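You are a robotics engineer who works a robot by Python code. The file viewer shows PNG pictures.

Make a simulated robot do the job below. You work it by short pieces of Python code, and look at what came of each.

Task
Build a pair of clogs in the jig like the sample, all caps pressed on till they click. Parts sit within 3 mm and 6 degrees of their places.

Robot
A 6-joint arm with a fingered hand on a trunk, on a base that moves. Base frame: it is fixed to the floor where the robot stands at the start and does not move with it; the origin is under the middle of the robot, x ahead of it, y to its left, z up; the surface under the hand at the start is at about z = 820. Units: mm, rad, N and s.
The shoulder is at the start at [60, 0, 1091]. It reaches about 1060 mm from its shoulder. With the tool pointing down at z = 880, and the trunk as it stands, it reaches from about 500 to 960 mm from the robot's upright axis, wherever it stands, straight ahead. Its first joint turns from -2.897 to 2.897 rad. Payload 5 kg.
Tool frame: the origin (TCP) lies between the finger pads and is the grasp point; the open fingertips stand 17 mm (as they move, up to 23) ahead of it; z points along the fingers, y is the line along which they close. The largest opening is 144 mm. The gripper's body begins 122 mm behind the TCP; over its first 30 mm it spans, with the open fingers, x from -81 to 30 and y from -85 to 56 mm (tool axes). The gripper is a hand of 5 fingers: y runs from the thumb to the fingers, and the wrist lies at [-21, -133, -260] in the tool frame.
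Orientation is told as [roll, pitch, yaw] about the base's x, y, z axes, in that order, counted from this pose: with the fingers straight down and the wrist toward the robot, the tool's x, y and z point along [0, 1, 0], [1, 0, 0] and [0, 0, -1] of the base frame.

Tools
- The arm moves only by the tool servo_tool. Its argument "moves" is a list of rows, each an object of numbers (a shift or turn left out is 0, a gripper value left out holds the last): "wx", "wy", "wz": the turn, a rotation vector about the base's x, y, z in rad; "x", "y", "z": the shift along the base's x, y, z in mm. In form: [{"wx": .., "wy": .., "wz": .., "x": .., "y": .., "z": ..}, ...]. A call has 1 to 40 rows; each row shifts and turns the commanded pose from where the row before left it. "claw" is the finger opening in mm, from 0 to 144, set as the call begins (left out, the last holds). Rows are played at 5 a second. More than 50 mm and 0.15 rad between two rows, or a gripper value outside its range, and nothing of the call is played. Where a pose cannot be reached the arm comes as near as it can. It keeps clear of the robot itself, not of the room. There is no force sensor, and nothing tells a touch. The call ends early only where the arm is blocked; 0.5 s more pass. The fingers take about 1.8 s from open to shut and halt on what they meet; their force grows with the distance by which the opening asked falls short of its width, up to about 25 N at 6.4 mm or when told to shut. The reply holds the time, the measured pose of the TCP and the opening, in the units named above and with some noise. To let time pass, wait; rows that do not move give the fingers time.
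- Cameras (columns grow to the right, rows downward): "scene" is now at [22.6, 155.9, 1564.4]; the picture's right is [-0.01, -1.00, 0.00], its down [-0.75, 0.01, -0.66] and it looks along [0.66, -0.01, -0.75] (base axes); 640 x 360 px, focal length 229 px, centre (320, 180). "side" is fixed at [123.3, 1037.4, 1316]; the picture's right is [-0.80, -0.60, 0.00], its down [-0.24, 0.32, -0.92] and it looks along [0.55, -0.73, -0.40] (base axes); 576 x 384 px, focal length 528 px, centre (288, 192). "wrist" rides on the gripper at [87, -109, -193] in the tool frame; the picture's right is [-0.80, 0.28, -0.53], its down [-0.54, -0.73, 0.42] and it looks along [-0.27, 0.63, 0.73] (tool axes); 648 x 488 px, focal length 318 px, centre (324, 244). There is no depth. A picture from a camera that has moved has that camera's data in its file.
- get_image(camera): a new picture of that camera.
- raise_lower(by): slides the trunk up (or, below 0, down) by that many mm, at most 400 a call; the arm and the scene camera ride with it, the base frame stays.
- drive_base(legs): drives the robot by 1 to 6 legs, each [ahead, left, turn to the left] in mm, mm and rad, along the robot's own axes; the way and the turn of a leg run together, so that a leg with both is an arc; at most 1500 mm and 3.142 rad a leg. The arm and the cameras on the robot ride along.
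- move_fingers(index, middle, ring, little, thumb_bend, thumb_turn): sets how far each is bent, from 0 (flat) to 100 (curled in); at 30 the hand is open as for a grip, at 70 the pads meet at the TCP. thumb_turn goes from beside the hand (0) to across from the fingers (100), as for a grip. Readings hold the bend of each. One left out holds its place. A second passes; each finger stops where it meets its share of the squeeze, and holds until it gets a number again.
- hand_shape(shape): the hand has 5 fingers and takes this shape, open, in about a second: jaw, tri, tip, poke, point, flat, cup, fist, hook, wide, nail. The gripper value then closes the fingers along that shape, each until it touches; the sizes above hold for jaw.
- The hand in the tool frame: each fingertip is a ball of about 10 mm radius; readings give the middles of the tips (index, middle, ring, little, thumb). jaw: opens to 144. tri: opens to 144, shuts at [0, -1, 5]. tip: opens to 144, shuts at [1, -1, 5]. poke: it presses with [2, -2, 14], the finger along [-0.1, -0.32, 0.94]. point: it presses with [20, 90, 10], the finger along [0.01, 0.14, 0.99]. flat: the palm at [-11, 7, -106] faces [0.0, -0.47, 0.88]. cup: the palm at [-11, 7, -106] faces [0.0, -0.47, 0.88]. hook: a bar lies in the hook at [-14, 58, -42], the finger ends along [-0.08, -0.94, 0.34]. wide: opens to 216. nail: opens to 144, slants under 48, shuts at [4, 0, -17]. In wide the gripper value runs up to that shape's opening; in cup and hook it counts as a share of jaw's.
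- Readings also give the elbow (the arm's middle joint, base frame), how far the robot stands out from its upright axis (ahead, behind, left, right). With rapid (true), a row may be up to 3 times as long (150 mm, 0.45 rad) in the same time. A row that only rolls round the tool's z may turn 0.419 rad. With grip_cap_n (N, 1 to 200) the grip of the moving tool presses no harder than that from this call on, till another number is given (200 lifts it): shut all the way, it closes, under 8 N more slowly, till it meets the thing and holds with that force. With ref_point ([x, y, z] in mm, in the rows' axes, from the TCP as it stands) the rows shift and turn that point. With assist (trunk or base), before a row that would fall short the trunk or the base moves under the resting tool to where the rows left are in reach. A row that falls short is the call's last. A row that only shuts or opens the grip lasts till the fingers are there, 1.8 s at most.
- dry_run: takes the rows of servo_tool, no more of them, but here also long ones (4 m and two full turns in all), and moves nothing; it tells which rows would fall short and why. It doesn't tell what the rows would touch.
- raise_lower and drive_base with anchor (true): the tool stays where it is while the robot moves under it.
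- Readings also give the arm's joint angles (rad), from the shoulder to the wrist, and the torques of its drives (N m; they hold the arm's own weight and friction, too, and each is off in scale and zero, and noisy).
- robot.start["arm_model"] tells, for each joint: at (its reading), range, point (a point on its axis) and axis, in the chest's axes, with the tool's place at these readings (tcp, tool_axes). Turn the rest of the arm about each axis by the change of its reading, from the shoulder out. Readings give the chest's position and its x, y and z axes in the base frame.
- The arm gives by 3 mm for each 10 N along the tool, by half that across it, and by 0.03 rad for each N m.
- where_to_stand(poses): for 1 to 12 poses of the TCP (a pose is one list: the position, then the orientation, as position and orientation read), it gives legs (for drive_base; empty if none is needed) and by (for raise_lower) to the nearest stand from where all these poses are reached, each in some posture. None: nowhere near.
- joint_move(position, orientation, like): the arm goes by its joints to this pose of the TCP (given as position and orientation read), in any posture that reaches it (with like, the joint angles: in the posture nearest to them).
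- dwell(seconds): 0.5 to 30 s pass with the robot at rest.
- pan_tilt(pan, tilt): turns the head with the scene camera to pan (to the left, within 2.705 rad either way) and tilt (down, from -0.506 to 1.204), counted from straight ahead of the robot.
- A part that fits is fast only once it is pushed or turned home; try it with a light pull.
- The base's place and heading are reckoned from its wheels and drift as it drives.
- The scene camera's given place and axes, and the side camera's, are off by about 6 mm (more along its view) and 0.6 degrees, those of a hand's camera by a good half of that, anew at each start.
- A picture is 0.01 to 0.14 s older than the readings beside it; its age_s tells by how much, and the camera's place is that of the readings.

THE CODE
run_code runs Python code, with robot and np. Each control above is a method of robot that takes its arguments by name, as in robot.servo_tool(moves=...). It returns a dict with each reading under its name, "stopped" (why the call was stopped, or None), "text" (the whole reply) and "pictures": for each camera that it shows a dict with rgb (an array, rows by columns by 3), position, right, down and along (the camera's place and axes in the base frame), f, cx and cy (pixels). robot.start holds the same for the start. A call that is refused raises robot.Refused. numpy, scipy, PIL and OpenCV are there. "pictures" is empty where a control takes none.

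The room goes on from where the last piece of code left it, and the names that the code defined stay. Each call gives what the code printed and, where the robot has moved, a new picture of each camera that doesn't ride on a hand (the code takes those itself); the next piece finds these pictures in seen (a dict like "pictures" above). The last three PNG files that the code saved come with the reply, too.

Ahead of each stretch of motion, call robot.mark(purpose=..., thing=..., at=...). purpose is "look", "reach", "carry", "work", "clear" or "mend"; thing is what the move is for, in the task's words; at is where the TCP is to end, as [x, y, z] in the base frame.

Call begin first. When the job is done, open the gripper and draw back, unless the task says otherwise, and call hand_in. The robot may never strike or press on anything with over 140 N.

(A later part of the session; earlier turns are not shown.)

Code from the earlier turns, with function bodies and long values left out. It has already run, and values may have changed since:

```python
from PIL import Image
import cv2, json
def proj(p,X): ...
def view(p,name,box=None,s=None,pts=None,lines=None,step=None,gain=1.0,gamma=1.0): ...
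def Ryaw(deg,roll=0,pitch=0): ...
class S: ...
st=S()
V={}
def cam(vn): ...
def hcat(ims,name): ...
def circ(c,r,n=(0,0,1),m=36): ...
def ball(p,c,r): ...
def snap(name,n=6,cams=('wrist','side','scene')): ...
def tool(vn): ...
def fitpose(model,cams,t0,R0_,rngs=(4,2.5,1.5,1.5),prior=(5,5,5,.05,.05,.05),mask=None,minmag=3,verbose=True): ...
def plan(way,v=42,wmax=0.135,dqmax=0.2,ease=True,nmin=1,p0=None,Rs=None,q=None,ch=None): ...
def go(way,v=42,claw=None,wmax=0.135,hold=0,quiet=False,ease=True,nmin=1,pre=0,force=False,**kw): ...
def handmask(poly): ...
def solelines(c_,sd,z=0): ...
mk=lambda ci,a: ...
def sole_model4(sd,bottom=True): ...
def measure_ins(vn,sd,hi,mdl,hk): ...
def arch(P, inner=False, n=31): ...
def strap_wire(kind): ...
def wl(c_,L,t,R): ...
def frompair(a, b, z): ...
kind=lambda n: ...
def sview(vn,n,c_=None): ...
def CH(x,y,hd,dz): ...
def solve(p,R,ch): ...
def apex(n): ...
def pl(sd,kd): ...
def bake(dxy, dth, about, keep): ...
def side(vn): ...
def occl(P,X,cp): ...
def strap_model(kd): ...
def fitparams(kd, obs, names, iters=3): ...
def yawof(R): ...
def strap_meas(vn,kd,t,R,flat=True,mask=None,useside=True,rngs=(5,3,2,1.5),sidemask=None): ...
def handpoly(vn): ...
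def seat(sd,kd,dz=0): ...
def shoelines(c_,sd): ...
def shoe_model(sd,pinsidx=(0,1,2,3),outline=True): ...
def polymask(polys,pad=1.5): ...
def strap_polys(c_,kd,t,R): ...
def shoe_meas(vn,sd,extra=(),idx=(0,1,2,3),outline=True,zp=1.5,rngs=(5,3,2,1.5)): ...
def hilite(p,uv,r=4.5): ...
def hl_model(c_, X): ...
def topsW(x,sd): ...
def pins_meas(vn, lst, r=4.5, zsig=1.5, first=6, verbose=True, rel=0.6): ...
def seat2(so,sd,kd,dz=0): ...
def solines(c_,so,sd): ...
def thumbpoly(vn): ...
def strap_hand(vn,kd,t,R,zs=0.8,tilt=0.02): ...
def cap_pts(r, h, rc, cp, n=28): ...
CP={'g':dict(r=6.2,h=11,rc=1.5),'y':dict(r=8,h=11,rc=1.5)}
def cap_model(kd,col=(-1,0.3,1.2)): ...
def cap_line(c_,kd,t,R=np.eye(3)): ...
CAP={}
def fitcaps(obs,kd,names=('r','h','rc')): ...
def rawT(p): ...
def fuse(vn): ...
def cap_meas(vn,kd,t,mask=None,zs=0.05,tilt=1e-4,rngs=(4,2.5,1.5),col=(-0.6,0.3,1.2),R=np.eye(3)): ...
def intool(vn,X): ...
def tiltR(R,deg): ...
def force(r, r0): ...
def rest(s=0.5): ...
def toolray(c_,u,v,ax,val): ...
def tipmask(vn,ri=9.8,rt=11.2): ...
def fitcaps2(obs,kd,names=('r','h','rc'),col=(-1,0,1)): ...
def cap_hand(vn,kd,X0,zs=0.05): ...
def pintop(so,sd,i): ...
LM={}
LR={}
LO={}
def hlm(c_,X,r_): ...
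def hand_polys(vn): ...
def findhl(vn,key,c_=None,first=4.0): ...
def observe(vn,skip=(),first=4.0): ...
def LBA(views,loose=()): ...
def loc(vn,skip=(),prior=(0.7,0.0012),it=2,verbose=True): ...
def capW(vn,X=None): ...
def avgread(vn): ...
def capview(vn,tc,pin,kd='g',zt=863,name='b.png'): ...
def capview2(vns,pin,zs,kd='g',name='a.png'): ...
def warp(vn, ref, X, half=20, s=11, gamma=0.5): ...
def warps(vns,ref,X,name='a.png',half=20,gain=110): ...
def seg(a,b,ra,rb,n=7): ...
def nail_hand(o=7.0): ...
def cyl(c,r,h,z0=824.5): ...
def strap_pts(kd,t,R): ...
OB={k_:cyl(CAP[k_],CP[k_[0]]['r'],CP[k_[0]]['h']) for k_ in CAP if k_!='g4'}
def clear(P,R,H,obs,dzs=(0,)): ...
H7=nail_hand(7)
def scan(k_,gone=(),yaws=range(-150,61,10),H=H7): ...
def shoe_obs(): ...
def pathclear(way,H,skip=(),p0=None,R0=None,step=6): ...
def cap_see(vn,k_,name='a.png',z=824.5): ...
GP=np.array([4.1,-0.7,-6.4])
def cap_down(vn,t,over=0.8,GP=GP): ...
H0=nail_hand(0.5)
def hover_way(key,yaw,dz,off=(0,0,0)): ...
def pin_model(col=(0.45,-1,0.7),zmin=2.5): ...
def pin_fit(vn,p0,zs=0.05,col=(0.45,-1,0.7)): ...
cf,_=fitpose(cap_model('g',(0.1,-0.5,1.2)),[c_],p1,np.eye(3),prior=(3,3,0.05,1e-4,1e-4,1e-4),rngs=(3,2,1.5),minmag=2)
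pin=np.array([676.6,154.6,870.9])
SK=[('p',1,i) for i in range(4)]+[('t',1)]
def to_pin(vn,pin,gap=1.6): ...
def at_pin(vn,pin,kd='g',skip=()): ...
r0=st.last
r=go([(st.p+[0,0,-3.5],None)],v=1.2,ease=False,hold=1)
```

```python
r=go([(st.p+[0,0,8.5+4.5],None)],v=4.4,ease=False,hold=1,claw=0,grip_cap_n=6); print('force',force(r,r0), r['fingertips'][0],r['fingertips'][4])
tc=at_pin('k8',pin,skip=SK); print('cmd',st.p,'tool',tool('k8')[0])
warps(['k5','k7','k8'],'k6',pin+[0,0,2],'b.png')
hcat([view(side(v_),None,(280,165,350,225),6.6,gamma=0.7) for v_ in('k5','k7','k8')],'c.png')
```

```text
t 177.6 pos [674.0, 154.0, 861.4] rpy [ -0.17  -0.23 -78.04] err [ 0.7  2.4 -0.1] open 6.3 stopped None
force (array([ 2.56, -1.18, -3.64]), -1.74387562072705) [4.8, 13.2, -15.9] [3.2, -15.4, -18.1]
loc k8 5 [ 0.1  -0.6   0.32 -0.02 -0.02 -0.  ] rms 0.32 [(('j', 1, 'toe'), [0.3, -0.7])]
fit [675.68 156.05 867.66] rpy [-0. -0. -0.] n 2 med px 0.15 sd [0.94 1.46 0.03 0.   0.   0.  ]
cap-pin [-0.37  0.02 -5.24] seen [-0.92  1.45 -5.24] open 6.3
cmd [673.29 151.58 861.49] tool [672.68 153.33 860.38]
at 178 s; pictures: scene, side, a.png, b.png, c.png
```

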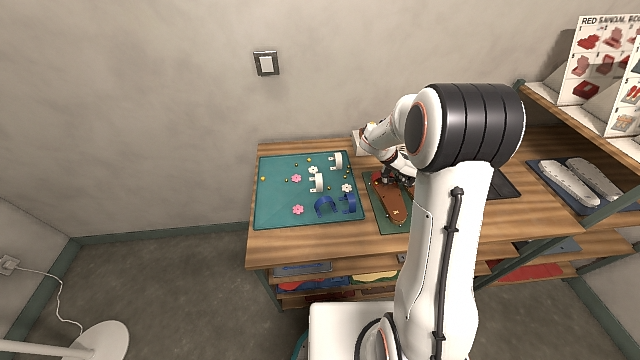

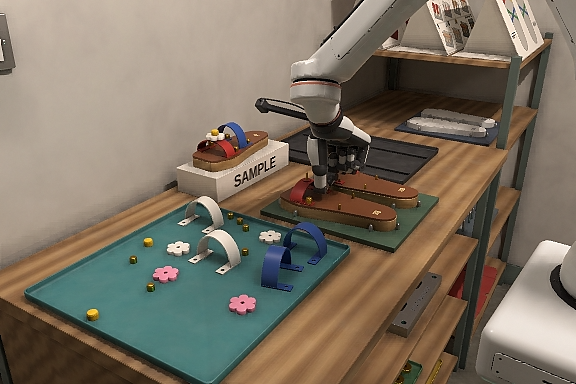

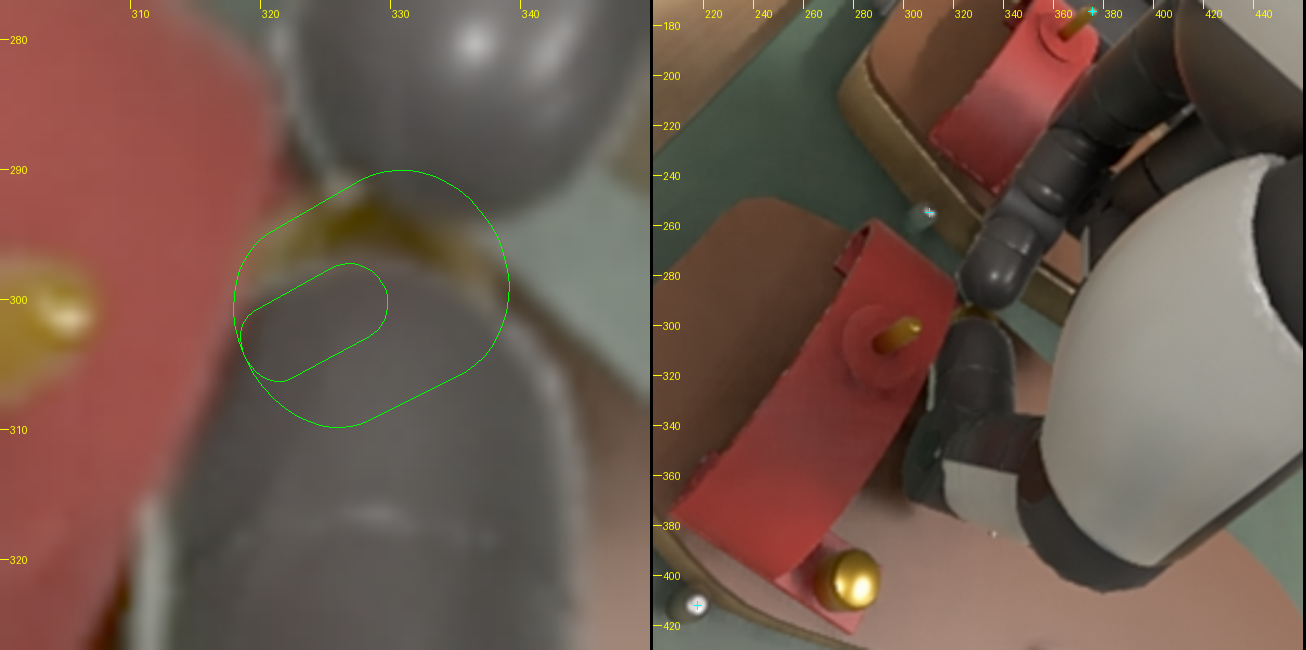

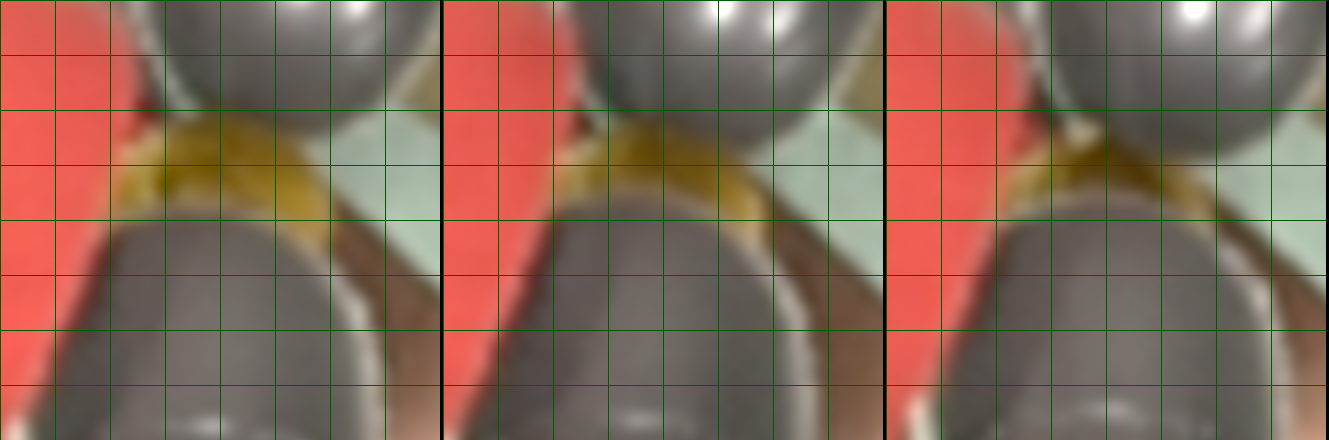

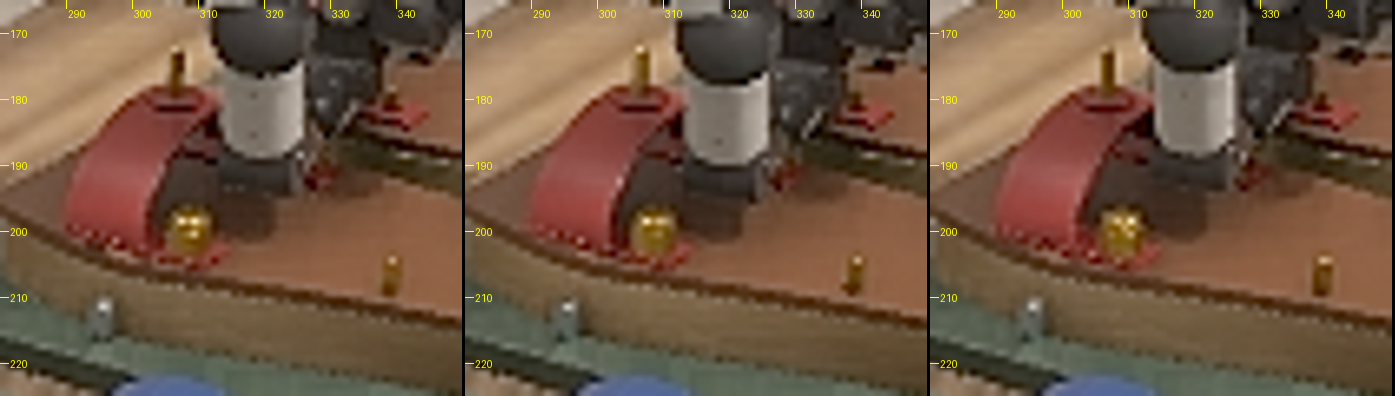

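```python
r=go([(st.p+[0,0,3.0],None)],v=1.5,ease=False,hold=1); print('force',force(r,r0), r['fingertips'][0],r['fingertips'][4])
tc=at_pin('k9',pin,skip=SK); print('cmd',st.p,'tool',tool('k9')[0])
warps(['k7','k8','k9'],'k6',pin+[0,0,2],'b.png')
hcat([view(side(v_),None,(280,165,350,225),6.6,gamma=0.7) for v_ in('k7','k8','k9')],'c.png')
```

```text
t 178.5 pos [672.6, 152.5, 864.7] rpy [ -0.17  -0.23 -78.04] err [-0.7  0.9  0.2] open 5.7 stopped None
force (array([ 3.1 , -1.8 , -4.07]), -1.7572108720612736) [3.9, 12.5, -15.1] [2.9, -15.1, -18.4]
loc k9 5 [ 0.55  0.58 -0.21  0.03 -0.02  0.04] rms 0.32 []
fit [677.52 154.58 871.31] rpy [-0.  0. -0.] n 1 med px 0.03 sd [1.36 1.55 0.03 0.   0.   0.  ]
cap-pin [ 0.15 -0.64 -1.59] seen [ 0.92 -0.02 -1.59] open 5.7
cmd [673.29 151.58 864.49] tool [673.2  152.68 864.03]
at 179 s; pictures: scene, side, a.png, b.png, c.png
```

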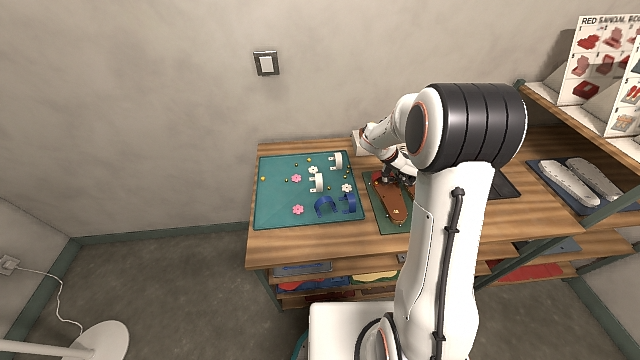

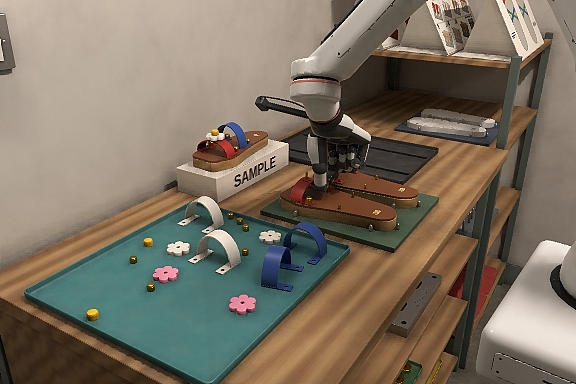

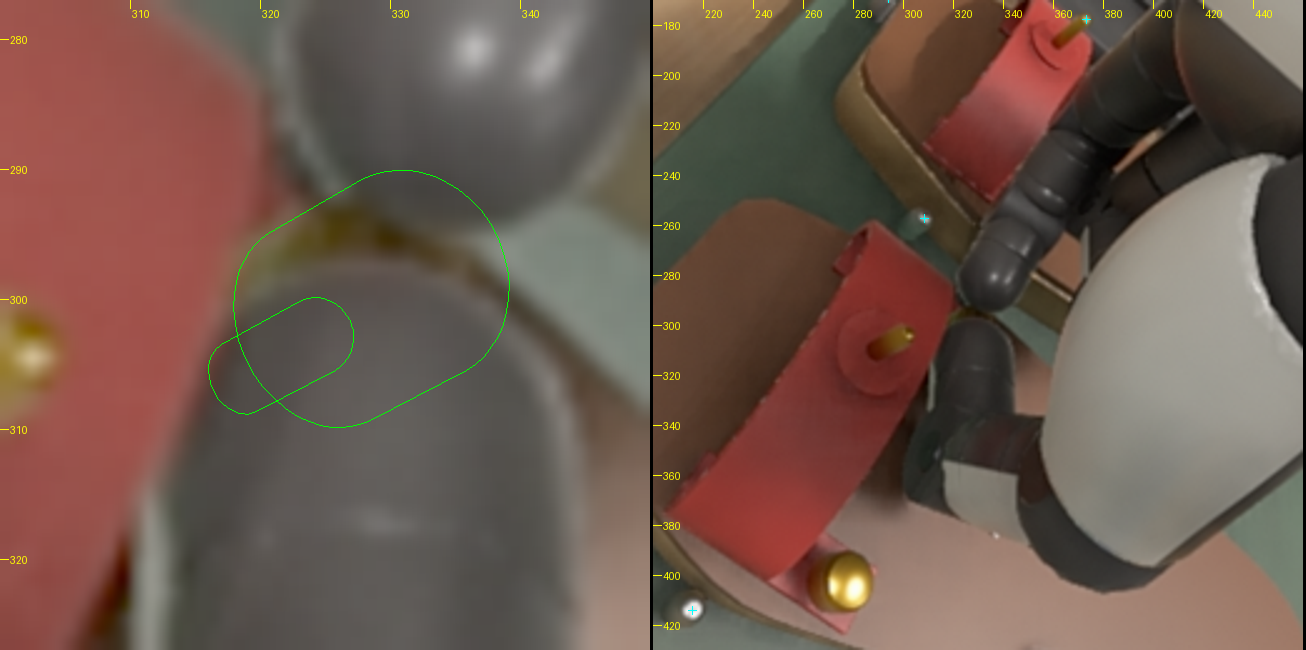

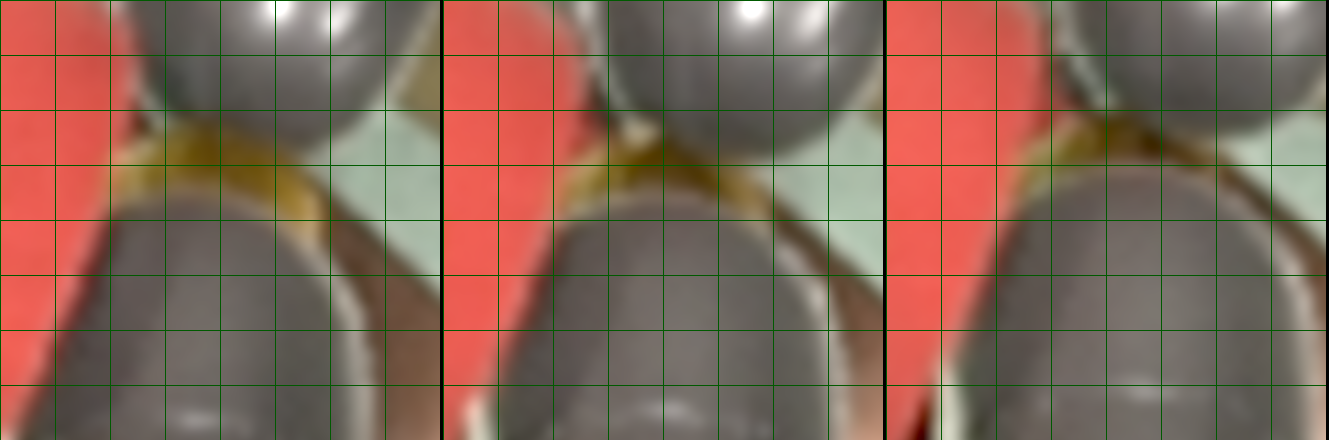

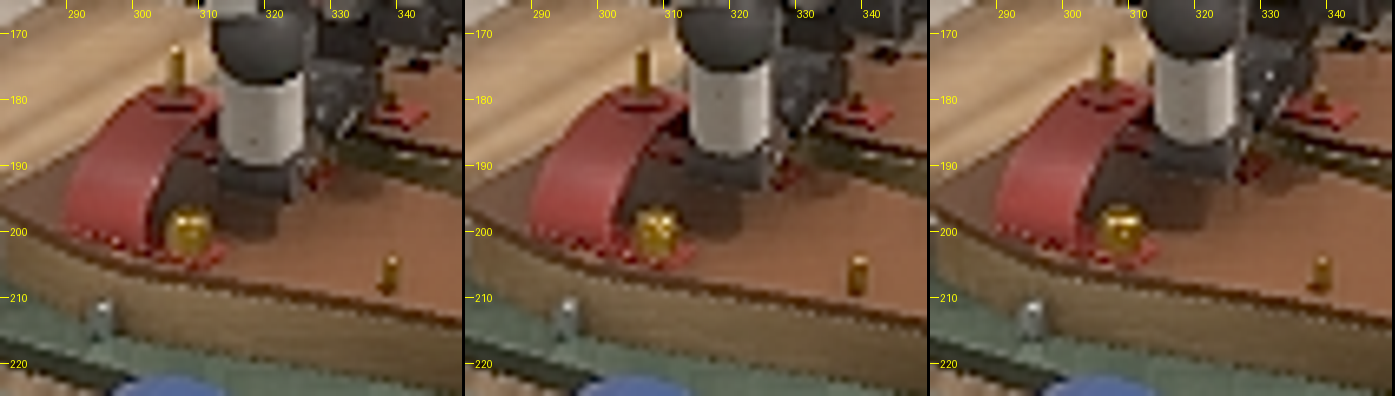

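```python
for k_ in('g2','y1'):
    t=cap_see('k0',k_,'b.png'); CAP[k_]=np.r_[t[:2],824.5]; OB[k_]=cyl(CAP[k_],CP[k_[0]]['r'],12)
scan('g2',yaws=range(-90,-39,5))
OB['c10']=cyl([669.4,227.9],6,12,863); OB['c11']=cyl([676.6,154.6],6,12,863)
Rg=Ryaw(-68); Pg=CAP['g2']-Rg@GP
p1=st.p+[0,0,-3.0]
way=[(p1+[-1,0,22],None),(p1+[-3,20,55],None),(np.array([690,290,915.]),None),(np.array([790,485,900.]),Rg),(Pg+[0,-4,50],Rg),(Pg+[0,0,22],Rg)]; vs=[12,30,42,42,35,18]
pc=pathclear(way,H7,['g2','c11'],p0=p1); print(pc, plan(way,vs)[3])
assert min(a[0] for a in pc[1:])>2
go([(p1,None)],v=2,ease=False)
robot.mark(purpose='clear',thing='gold cap',at=way[1][0].tolist())
r=robot.servo_tool(moves=[dict(x=0.0)],claw=22,grip_cap_n=25); print(r['opening'],r['time_s'])
snap('k10'); loc('k10',skip=SK)
robot.mark(purpose='reach',thing='gold cap',at=Pg.tolist())
go(way,v=vs,hold=1)
snap('l0'); fuse('l0'); t=cap_see('l0','g2')
c_=cam('k10'); view(c_,'b.png',(240,250,380,430),5.5,gamma=0.6,lines=[cap_line(c_,'g',np.array([pin[0],pin[1],863.])),cap_line(c_,'g',cf)])
```

```text
fit [820.68 552.48 824.5 ] rpy [ 0. -0.  0.] n 34 med px 0.25 sd [0.09 0.1  0.03 0.   0.   0.  ]
cap [820.68 552.48 824.5 ] in tool [36.98  1.22 15.77] tool [787.21 536.93 840.48] cmd [673.29 151.58 864.49]
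fit [849.09 495.89 824.5 ] rpy [ 0. -0. -0.] n 34 med px 0.17 sd [0.08 0.15 0.03 0.   0.   0.  ]
cap [849.09 495.89 824.5 ] in tool [36.73 64.53 15.97] tool [787.21 536.93 840.48] cmd [673.29 151.58 864.49]
g2  -80:8y1(m0.5,q6 1.9) -75:6y1(m0.6,q6 1.8) -70:5y1(m0.8,q6 1.6) -65:5y1(m0.9,q6 1.5) -60:5y1(m0.9,q6 1.4) -55:6y1(m1.0,q6 1.3) -50:8y1(m1.1,q6 1.2) -45:11y1(m1.1,q6 1.1) -40:14y1(m1.1,q6 1.0)
[(np.float64(4.0), 'red1'), (np.float64(8.1), 'red1'), (np.float64(14.8), 'red1'), (np.float64(46.8), 'w2'), (np.float64(46.6), 'y1'), (np.float64(24.1), 'y1')] {'n': 16, 'err': np.float64(0.0), 'q6': np.float64(0.97), 'marg': np.float64(0.66), 'q': array([-0.53,  1.1 ,  0.85, -1.14,  1.62,  1.43])}
t 179.2 pos [674.4, 152.0, 862.4] rpy [ -0.06  -0.23 -78.04] err [1.1 0.4 0.9] open 5.8 stopped None
22.2 180.7
loc k10 5 [-0.19  0.41 -0.12  0.02 -0.01 -0.01] rms 0.39 []
t 185.0 pos [817.9, 550.5, 838.9] rpy [ -0.29  -0.46 -67.9 ] err [ 0.8  0.2 -1.2] open 22.6 stopped None
fit [820.42 552.94 824.5 ] rpy [-0. -0.  0.] n 20 med px 0.21 sd [0.13 0.19 0.03 0.   0.   0.  ]
cap [820.42 552.94 824.5 ] in tool [ 4.2  -1.15 13.82] tool [816.98 550.42 838.35] cmd [817.14 550.29 840.1 ]
at 185 s; pictures: scene, side, a.png, b.png
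```

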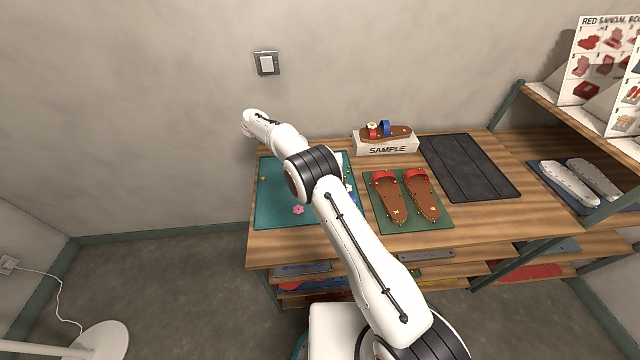

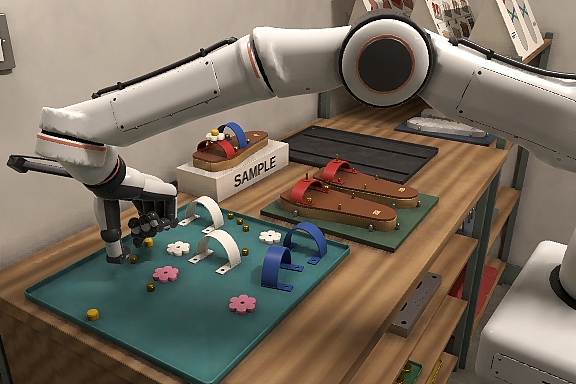

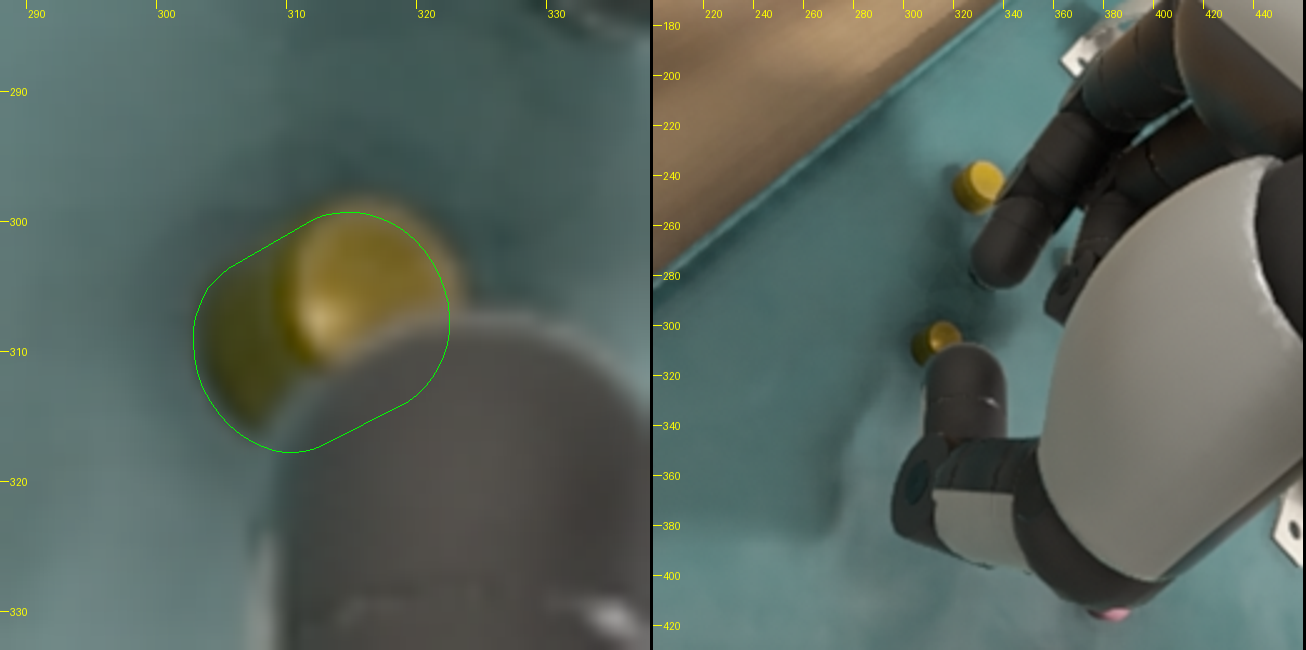

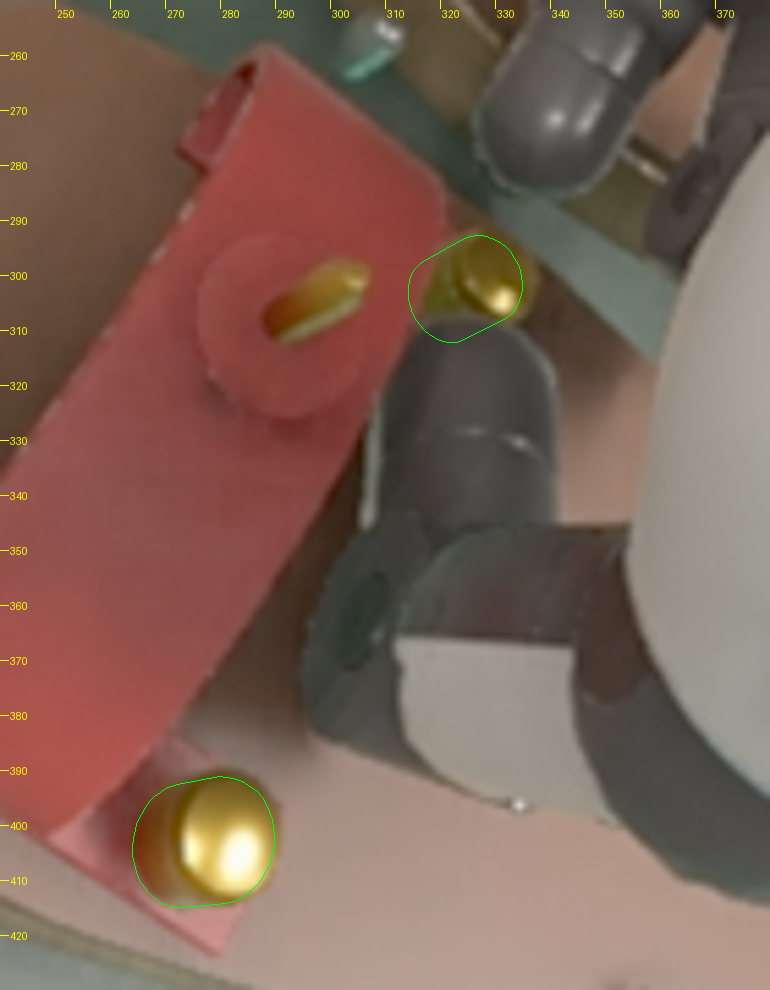

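```python
ims=[]
for cp in (dict(r=5.85,h=11.8,rc=3.0),dict(r=5.9,h=11.8,rc=1.5),dict(r=5.9,h=12.3,rc=2.0)):
    CP['g']=cp; row=[]
    for vn,k_ in(('k0','g2'),('k0','g3'),('i1','g1'),('l0','g2')):
        c_=cam(vn); t,_=fitpose(cap_model('g',(-0.8,0.1,1.1)),[c_],CAP[k_],np.eye(3),mask=tipmask(vn,11,12.5),prior=(4,4,0.05,1e-4,1e-4,1e-4),rngs=(4,2.5,1.5),minmag=2.5)
        uv=proj(c_,t+[0,0,6]); row.append(view(c_,None,(uv[0]-15,uv[1]-15,uv[0]+15,uv[1]+15),11,gamma=0.7,lines=[cap_line(c_,'g',t)]))
    hcat(row,'t.png'); ims.append(Image.open('t.png').copy())
M=Image.new('RGB',(ims[0].width,sum(i.height for i in ims))); [M.paste(i,(0,j*ims[0].height)) for j,i in enumerate(ims)]; M.save('a.png')
hcat([view(side(v_),None,(270,155,370,230),7,gamma=0.8) for v_ in('k0','l0')],'b.png')
import os; os.remove('t.png')
```

```text
fit [820.93 552.37 824.5 ] rpy [0. 0. 0.] n 34 med px 0.15 sd [0.08 0.09 0.03 0.   0.   0.  ]
fit [792.1  538.68 824.5 ] rpy [0. 0. 0.] n 22 med px 0.07 sd [0.09 0.09 0.03 0.   0.   0.  ]
fit [728.31 589.93 824.5 ] rpy [ 0.  0. -0.] n 33 med px 0.18 sd [0.08 0.09 0.03 0.   0.   0.  ]
fit [820.36 552.62 824.5 ] rpy [-0. -0. -0.] n 20 med px 0.1 sd [0.1  0.1  0.02 0.   0.   0.  ]
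fit [820.86 552.86 824.5 ] rpy [-0.  0.  0.] n 34 med px 0.2 sd [0.07 0.14 0.03 0.   0.   0.  ]
fit [791.99 538.8  824.5 ] rpy [-0. -0.  0.] n 21 med px 0.12 sd [0.1  0.15 0.03 0.   0.   0.  ]
fit [728.34 590.17 824.5 ] rpy [-0.  0. -0.] n 33 med px 0.23 sd [0.08 0.12 0.03 0.   0.   0.  ]
fit [820.22 553.19 824.5 ] rpy [-0. -0.  0.] n 20 med px 0.26 sd [0.15 0.17 0.03 0.   0.   0.  ]
fit [820.86 552.95 824.5 ] rpy [-0.  0.  0.] n 34 med px 0.19 sd [0.07 0.14 0.03 0.   0.   0.  ]
fit [791.99 538.78 824.5 ] rpy [-0. -0.  0.] n 21 med px 0.12 sd [0.1  0.14 0.03 0.   0.   0.  ]
fit [728.34 590.18 824.5 ] rpy [-0.  0. -0.] n 33 med px 0.24 sd [0.08 0.14 0.03 0.   0.   0.  ]
fit [820.2 553.3 824.5] rpy [-0. -0.  0.] n 20 med px 0.23 sd [0.15 0.17 0.03 0.   0.   0.  ]
at 185 s; pictures: a.png, b.png
```

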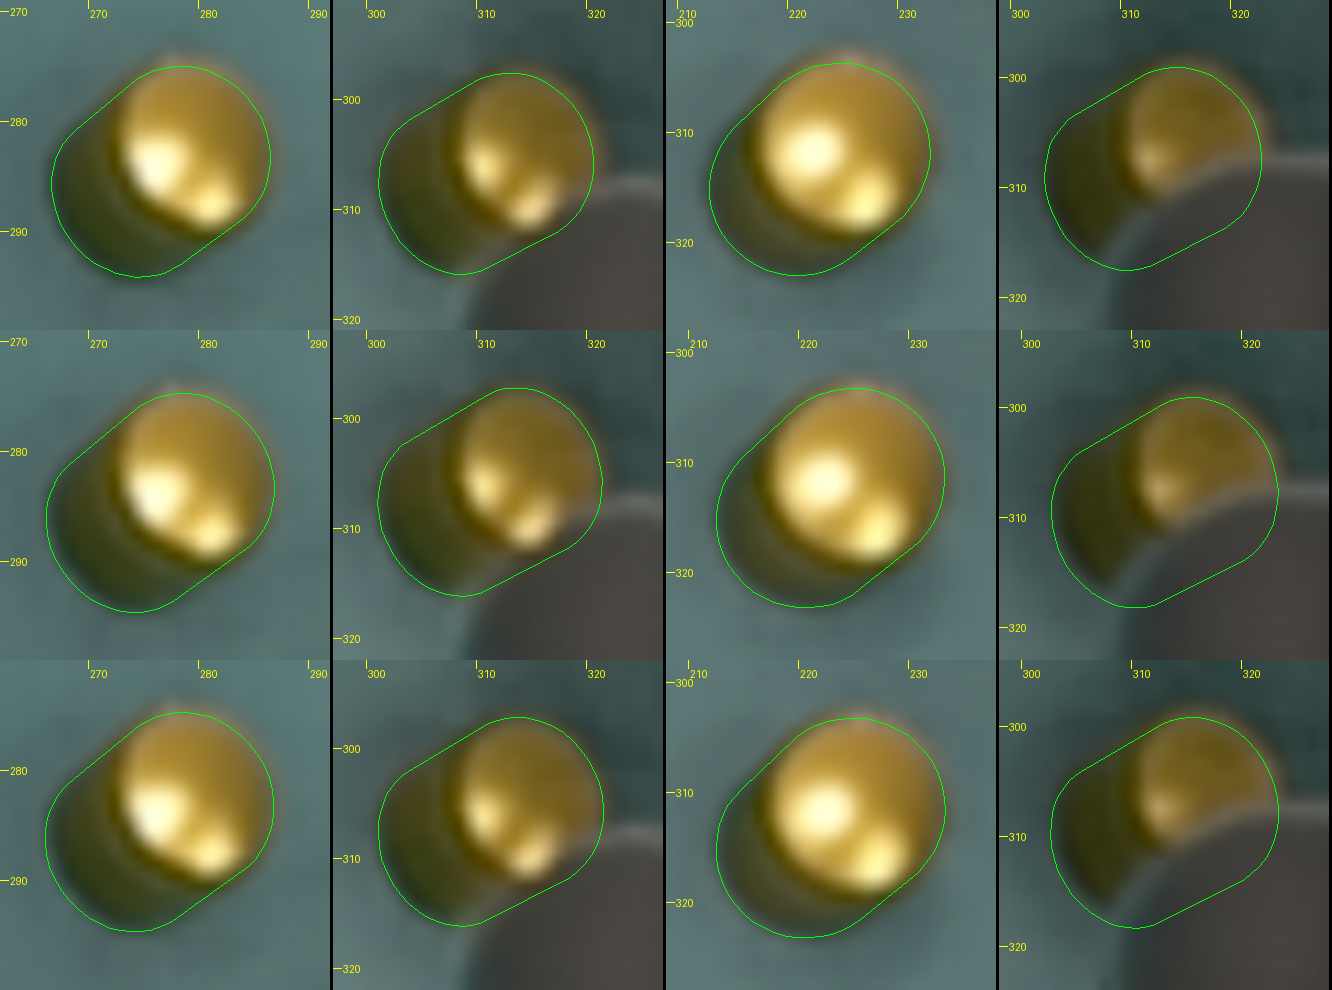

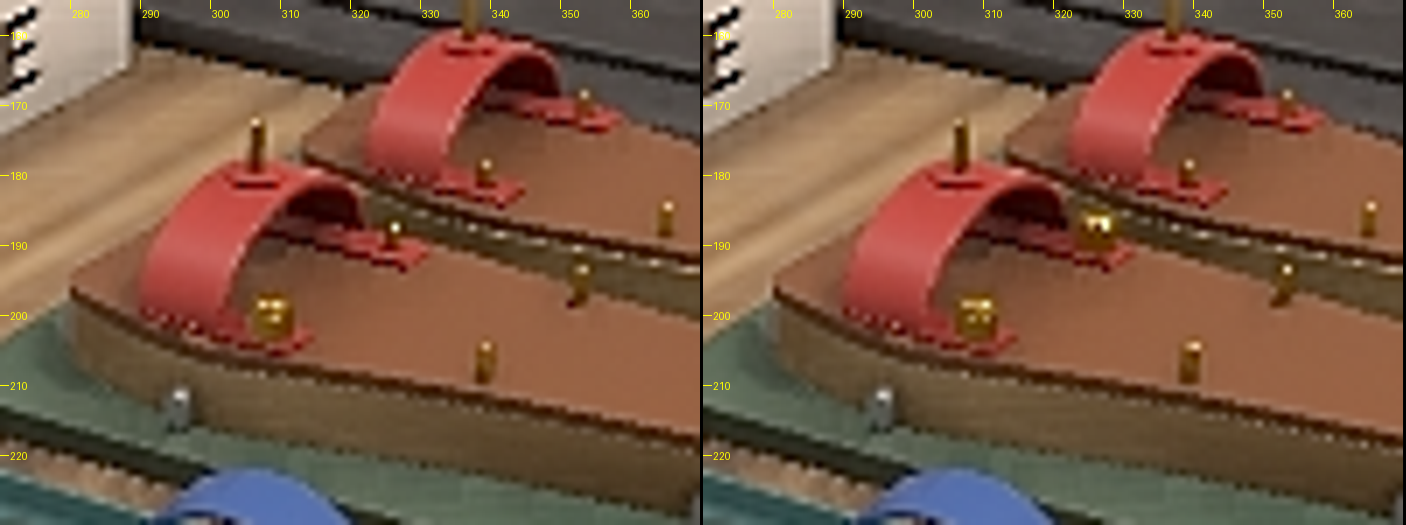

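```python
CP['g']=dict(r=5.85,h=11.8,rc=2.7)
t=np.array([820.35,552.7,824.5]); CAP['g2']=t
GP=np.array([3.9,-0.7,-6.4])
def grab(vn,vn2,k_,t,over=1.3,GP=GP):
    cap_down(vn,t,over,GP); r=go([(st.p,None)],claw=0,grip_cap_n=5,hold=4)
    snap(vn2); fuse(vn2); rd=V[vn2]['read']; print(rd['fingertips'][0],rd['fingertips'][4],rd['opening'],'tool',tool(vn2)[0])
    z=824.5-tool(vn2)[0][2]; t2=cap_hand(vn2,k_[0],np.array([3.7,-0.7,-z])); X=intool(vn2,t2); print('in tool',X)
    c_=cam(vn2); hcat([view(c_,None,(300,270,350,320),13,gamma=0.5,lines=[cap_line(c_,k_[0],t2)]),view(c_,None,(200,170,460,430),2.5,gamma=0.8)],'a.png'); return X
Xc=grab('l0','l1','g2',t)
```

```text
t 186.1 pos [818.5, 551.1, 818.9] rpy [ -0.17  -0.46 -68.01] err [1.4 0.7 0.3] open 22.7 stopped None
force (array([-0.61, -0.36,  1.35]), 0.9882580524365989)
t 188.1 pos [818.5, 550.9, 818.6] rpy [ -0.17  -0.46 -68.01] err [1.4 0.5 0. ] open 8.3 stopped None
[5.0, 13.0, -15.9] [2.6, -17.1, -19.4] 8.3 tool [817.29 551.22 817.73]
fit [819.84 553.76 824.48] rpy [ 0. -0. -0.] n 11 med px 0.22 sd [0.11 0.36 0.02 0.   0.   0.  ]
in tool [ 3.29 -1.35 -6.77]
at 188 s; pictures: scene, side, a.png
```

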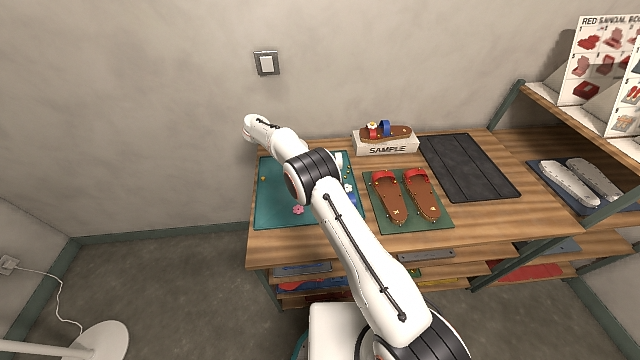

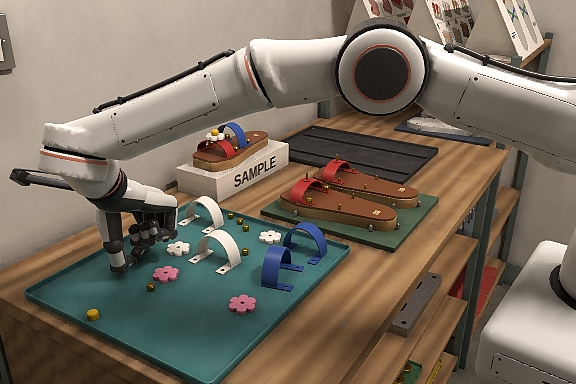

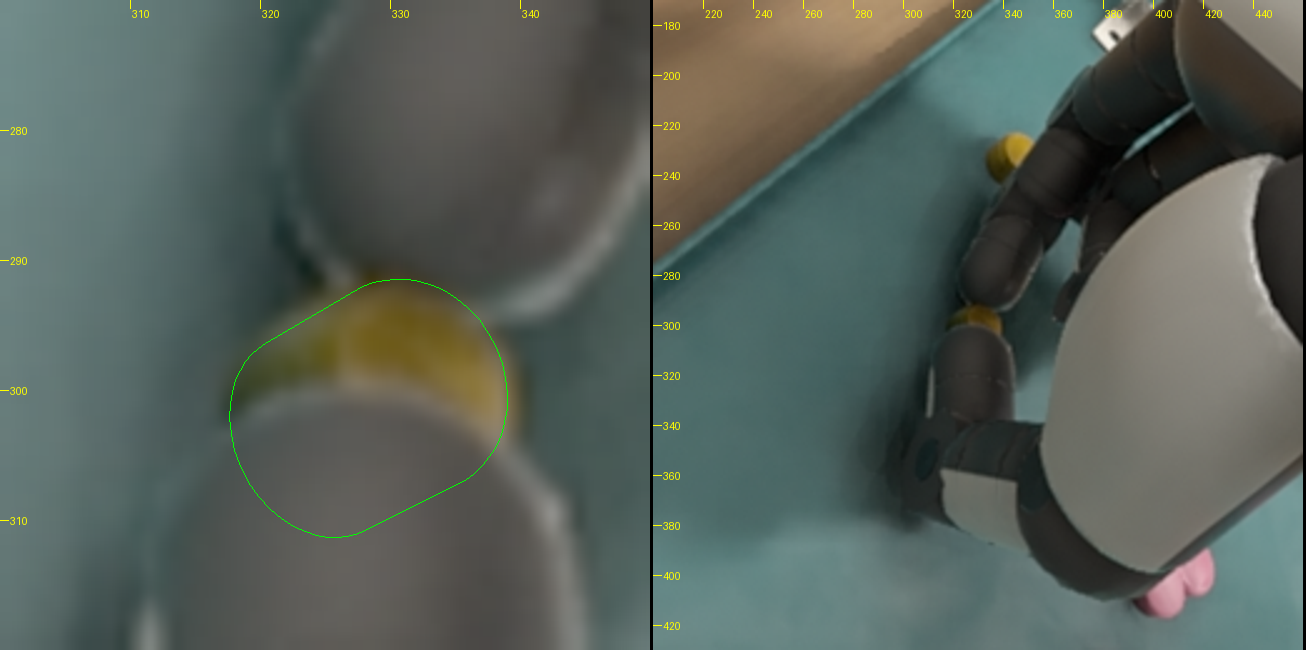

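```python
def handlines(c_,vn,H,idx):
    T_,R_=tool(vn); return [ball(c_,T_+R_@H[0][i],H[1][i]) for i in idx]
ims=[]
def side2(vn,off=(0,0)):
    s_=side(vn); s_=dict(s_); s_['cx']+=off[0]; s_['cy']+=off[1]; return s_
for vn in('j1','k5','l1','k2'):
    sv=side2(vn,(1.1,-0.2) if vn in('j1','k5') else (0.3,0)); T_,R_=tool(vn); uv=proj(sv,T_+R_@[2,-30,-30])
    ims.append(view(sv,None,(uv[0]-17,uv[1]-17,uv[0]+23,uv[1]+23),8.6,gamma=0.7,lines=handlines(sv,vn,H0,[0,6,13,14,20])))
hcat(ims,'a.png')
c_=cam('k5'); view(c_,'b.png',(270,200,420,420),4.7,gamma=0.6,lines=handlines(c_,'k5',H0,[0,6,13,14,20]))
print([ (k,V[k]['cam']) for k in V if k.startswith('l1')])
sc=V['l1_scene'] if 'l1_scene' in V else None
```

```text
[('l1', 'wrist'), ('l1_side', 'side'), ('l1_scene', 'scene')]
at 188 s; pictures: a.png, b.png
```

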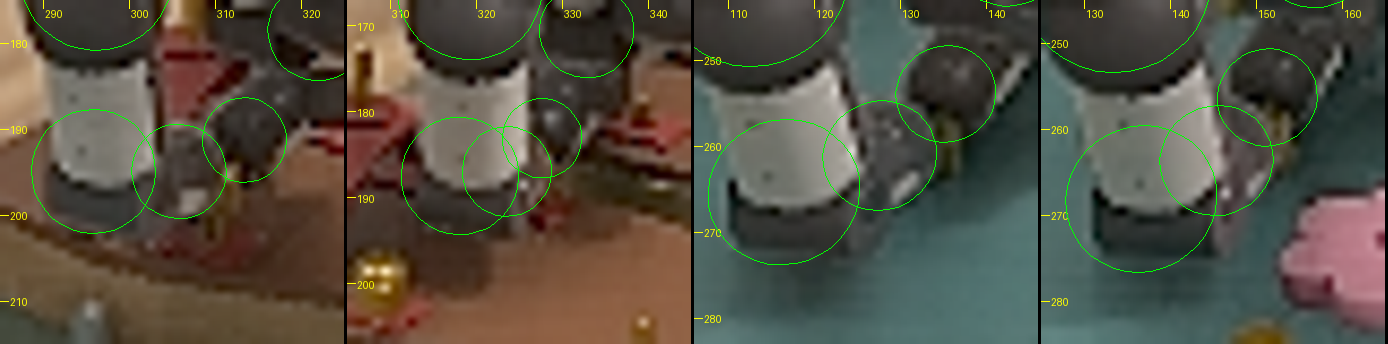

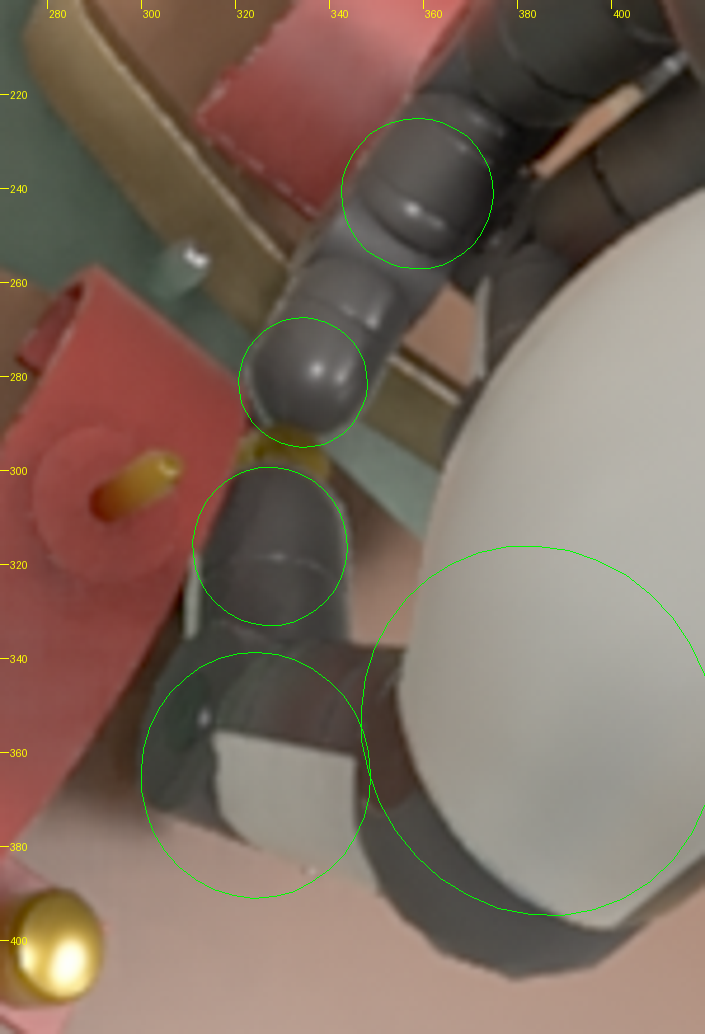

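```python
def knlines(c_,vn,k):
    T_,R_=tool(vn); L=[circ(np.array(k[:3])+[s_*k[4],0,0],k[3],(1,0,0)) @R_.T+T_ for s_ in(1,-1)]
    uv=[proj(c_,l) for l in L]; h=cv2.convexHull(np.vstack(uv).astype(np.float32))[:,0]; return uv+[np.vstack([h,h[:1]])]
kk=(2.0,-45.5,-30,11.5,12)
ims=[]
for vn in('j1','k5','l1','k2'):
    sv=side2(vn,(1.1,-0.2) if vn in('j1','k5') else (0.3,0)); T_,R_=tool(vn); uv=proj(sv,T_+R_@[2,-30,-30])
    ims.append(view(sv,None,(uv[0]-15,uv[1]-12,uv[0]+15,uv[1]+18),11.5,gamma=0.6,lines=knlines(sv,vn,kk)))
hcat(ims,'a.png')
c_=cam('k5'); hcat([view(c_,None,(285,300,375,400),7.5,gamma=0.6,lines=l) for l in(None,knlines(c_,'k5',kk))],'b.png')
```

```text
at 188 s; pictures: a.png, b.png
```

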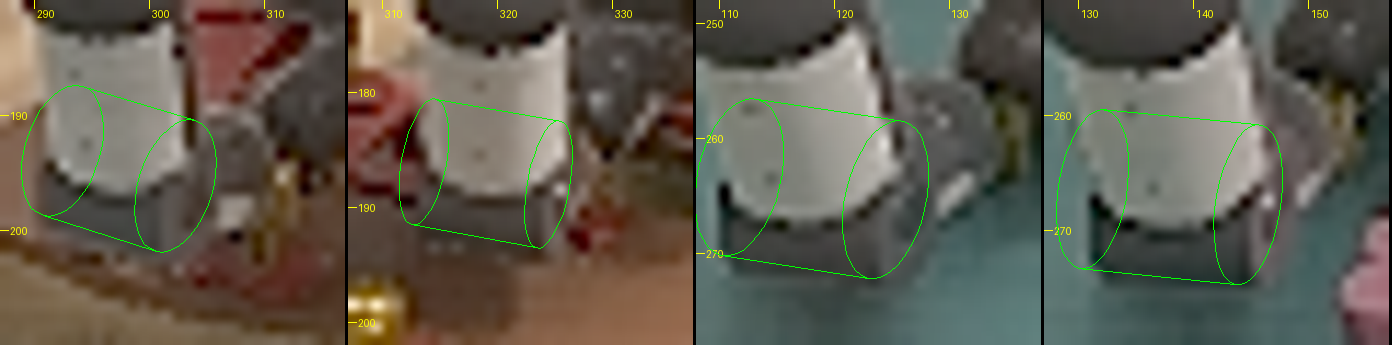

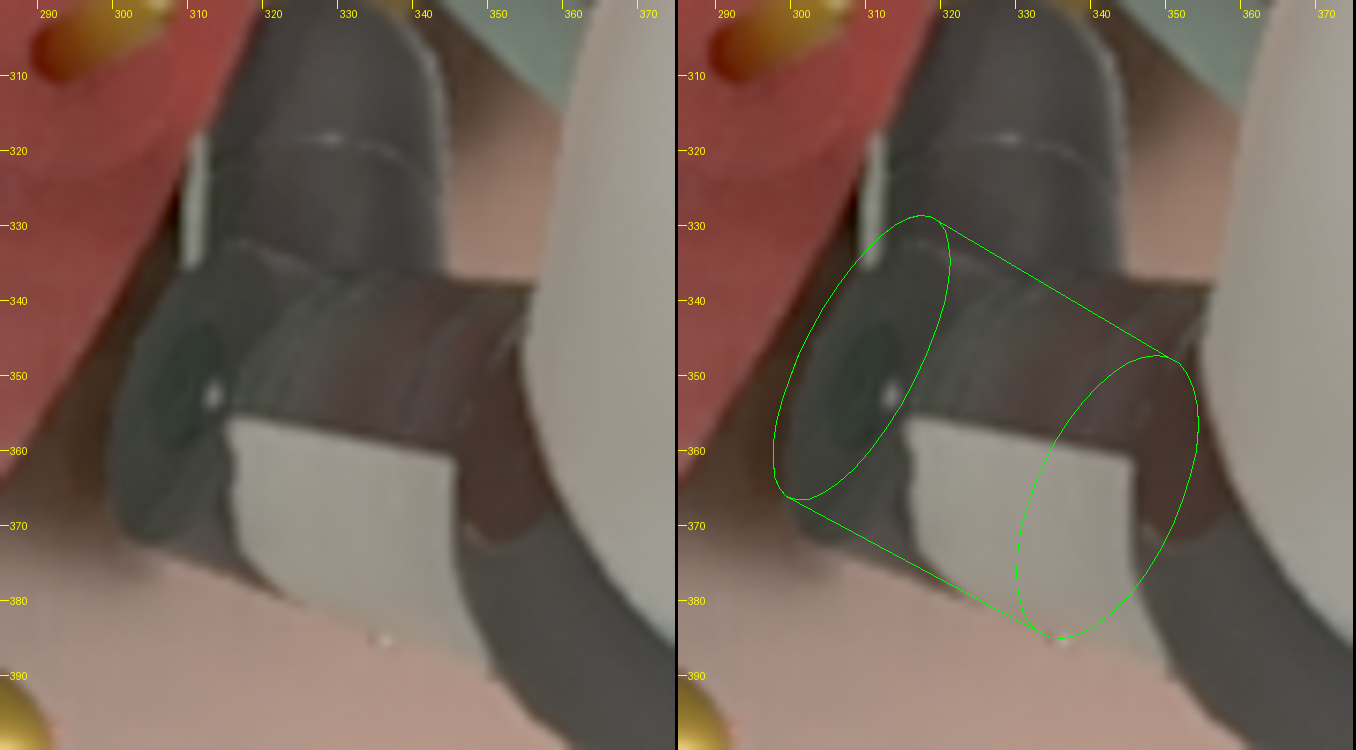

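```python
def nail_hand(o=7.0):
    S=seg([3.5,-15-o,-18.3],[1,-47.5-o*.7,-31],11,12.5)+seg([1,-47.5-o*.7,-31],[0,-50,-80],12.5,17)
    S+=seg([5.5,13+o,-15.7],[5.5,43+o*.7,-34],10,11.5)+seg([5.5,43+o*.7,-34],[9,62,-95],11.5,16)
    for x,dz in((-13,0),(-36,-12),(-55,-23)): S+=seg([x,45,-43+dz],[x,0,-46+dz+o*0.5],12,12)+seg([x,45,-43+dz],[x,62,-95+dz],12,14)
    S+=seg([-10,-45,-105],[-50,-30,-130],32,30)+seg([0,20,-125],[-55,20,-135],28,28)
    return np.array([s[0] for s in S]),np.array([s[1] for s in S])
H7=nail_hand(7);H0=nail_hand(0.5); OB.pop('g2')
Ph,Rh=hover_way(('p',-1,0),-91,27)
way=[(st.p+[0,0,24],None),(st.p+[-10,-25,80],None),(np.array([668,270,920.]),Rh),(Ph+[-5,14,22],None),(Ph,None)]; vs=[8,30,42,38,14]
pc=pathclear(way+[(Ph-[0,0,36],None)],H0); print(pc,plan(way,vs)[3])
assert min(a[0] for a in pc[:-1])>2
robot.mark(purpose='carry',thing='gold cap',at=(Ph-[0,0,37]).tolist())
go(way,v=vs,hold=1)
snap('l2'); loc('l2',skip=SK)
c_=cam('l2'); tc=capW('l2'); pin=LM[('p',-1,0)]
view(c_,'a.png',(150,130,480,470),3.1,gamma=0.7,pts=[proj(c_,hlm(c_,LM[k_],LR[k_])) for k_ in LM],lines=[cap_line(c_,'g',tc)]); print(LO['l2'].keys())
```

```text
[(np.float64(8.4), 'y1'), (np.float64(29.1), 'y1'), (np.float64(48.6), 'w2'), (np.float64(23.6), 'red1'), (np.float64(12.8), 'red-1'), (np.float64(2.1), 'red-1')] {'n': 20, 'err': np.float64(0.0), 'q6': np.float64(1.14), 'marg': np.float64(0.77), 'q': array([ 0.13,  0.49,  1.76, -1.12,  1.14,  1.64])}
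t 193.1 pos [679.1, 92.7, 894.6] rpy [ -0.17   0.   -91.21] err [1.8 0.3 1.4] open 0.1 stopped None
loc l2 5 [-0.13  0.02 -0.04 -0.01 -0.01 -0.01] rms 0.25 [(('j', -1, 'toe'), [0.1, -0.7])]
dict_keys([('j', 1, 'fi'), ('j', 1, 'hi'), ('t', -1), ('j', -1, 'toe'), ('j', -1, 'fi')])
at 193 s; pictures: scene, side, a.png
```

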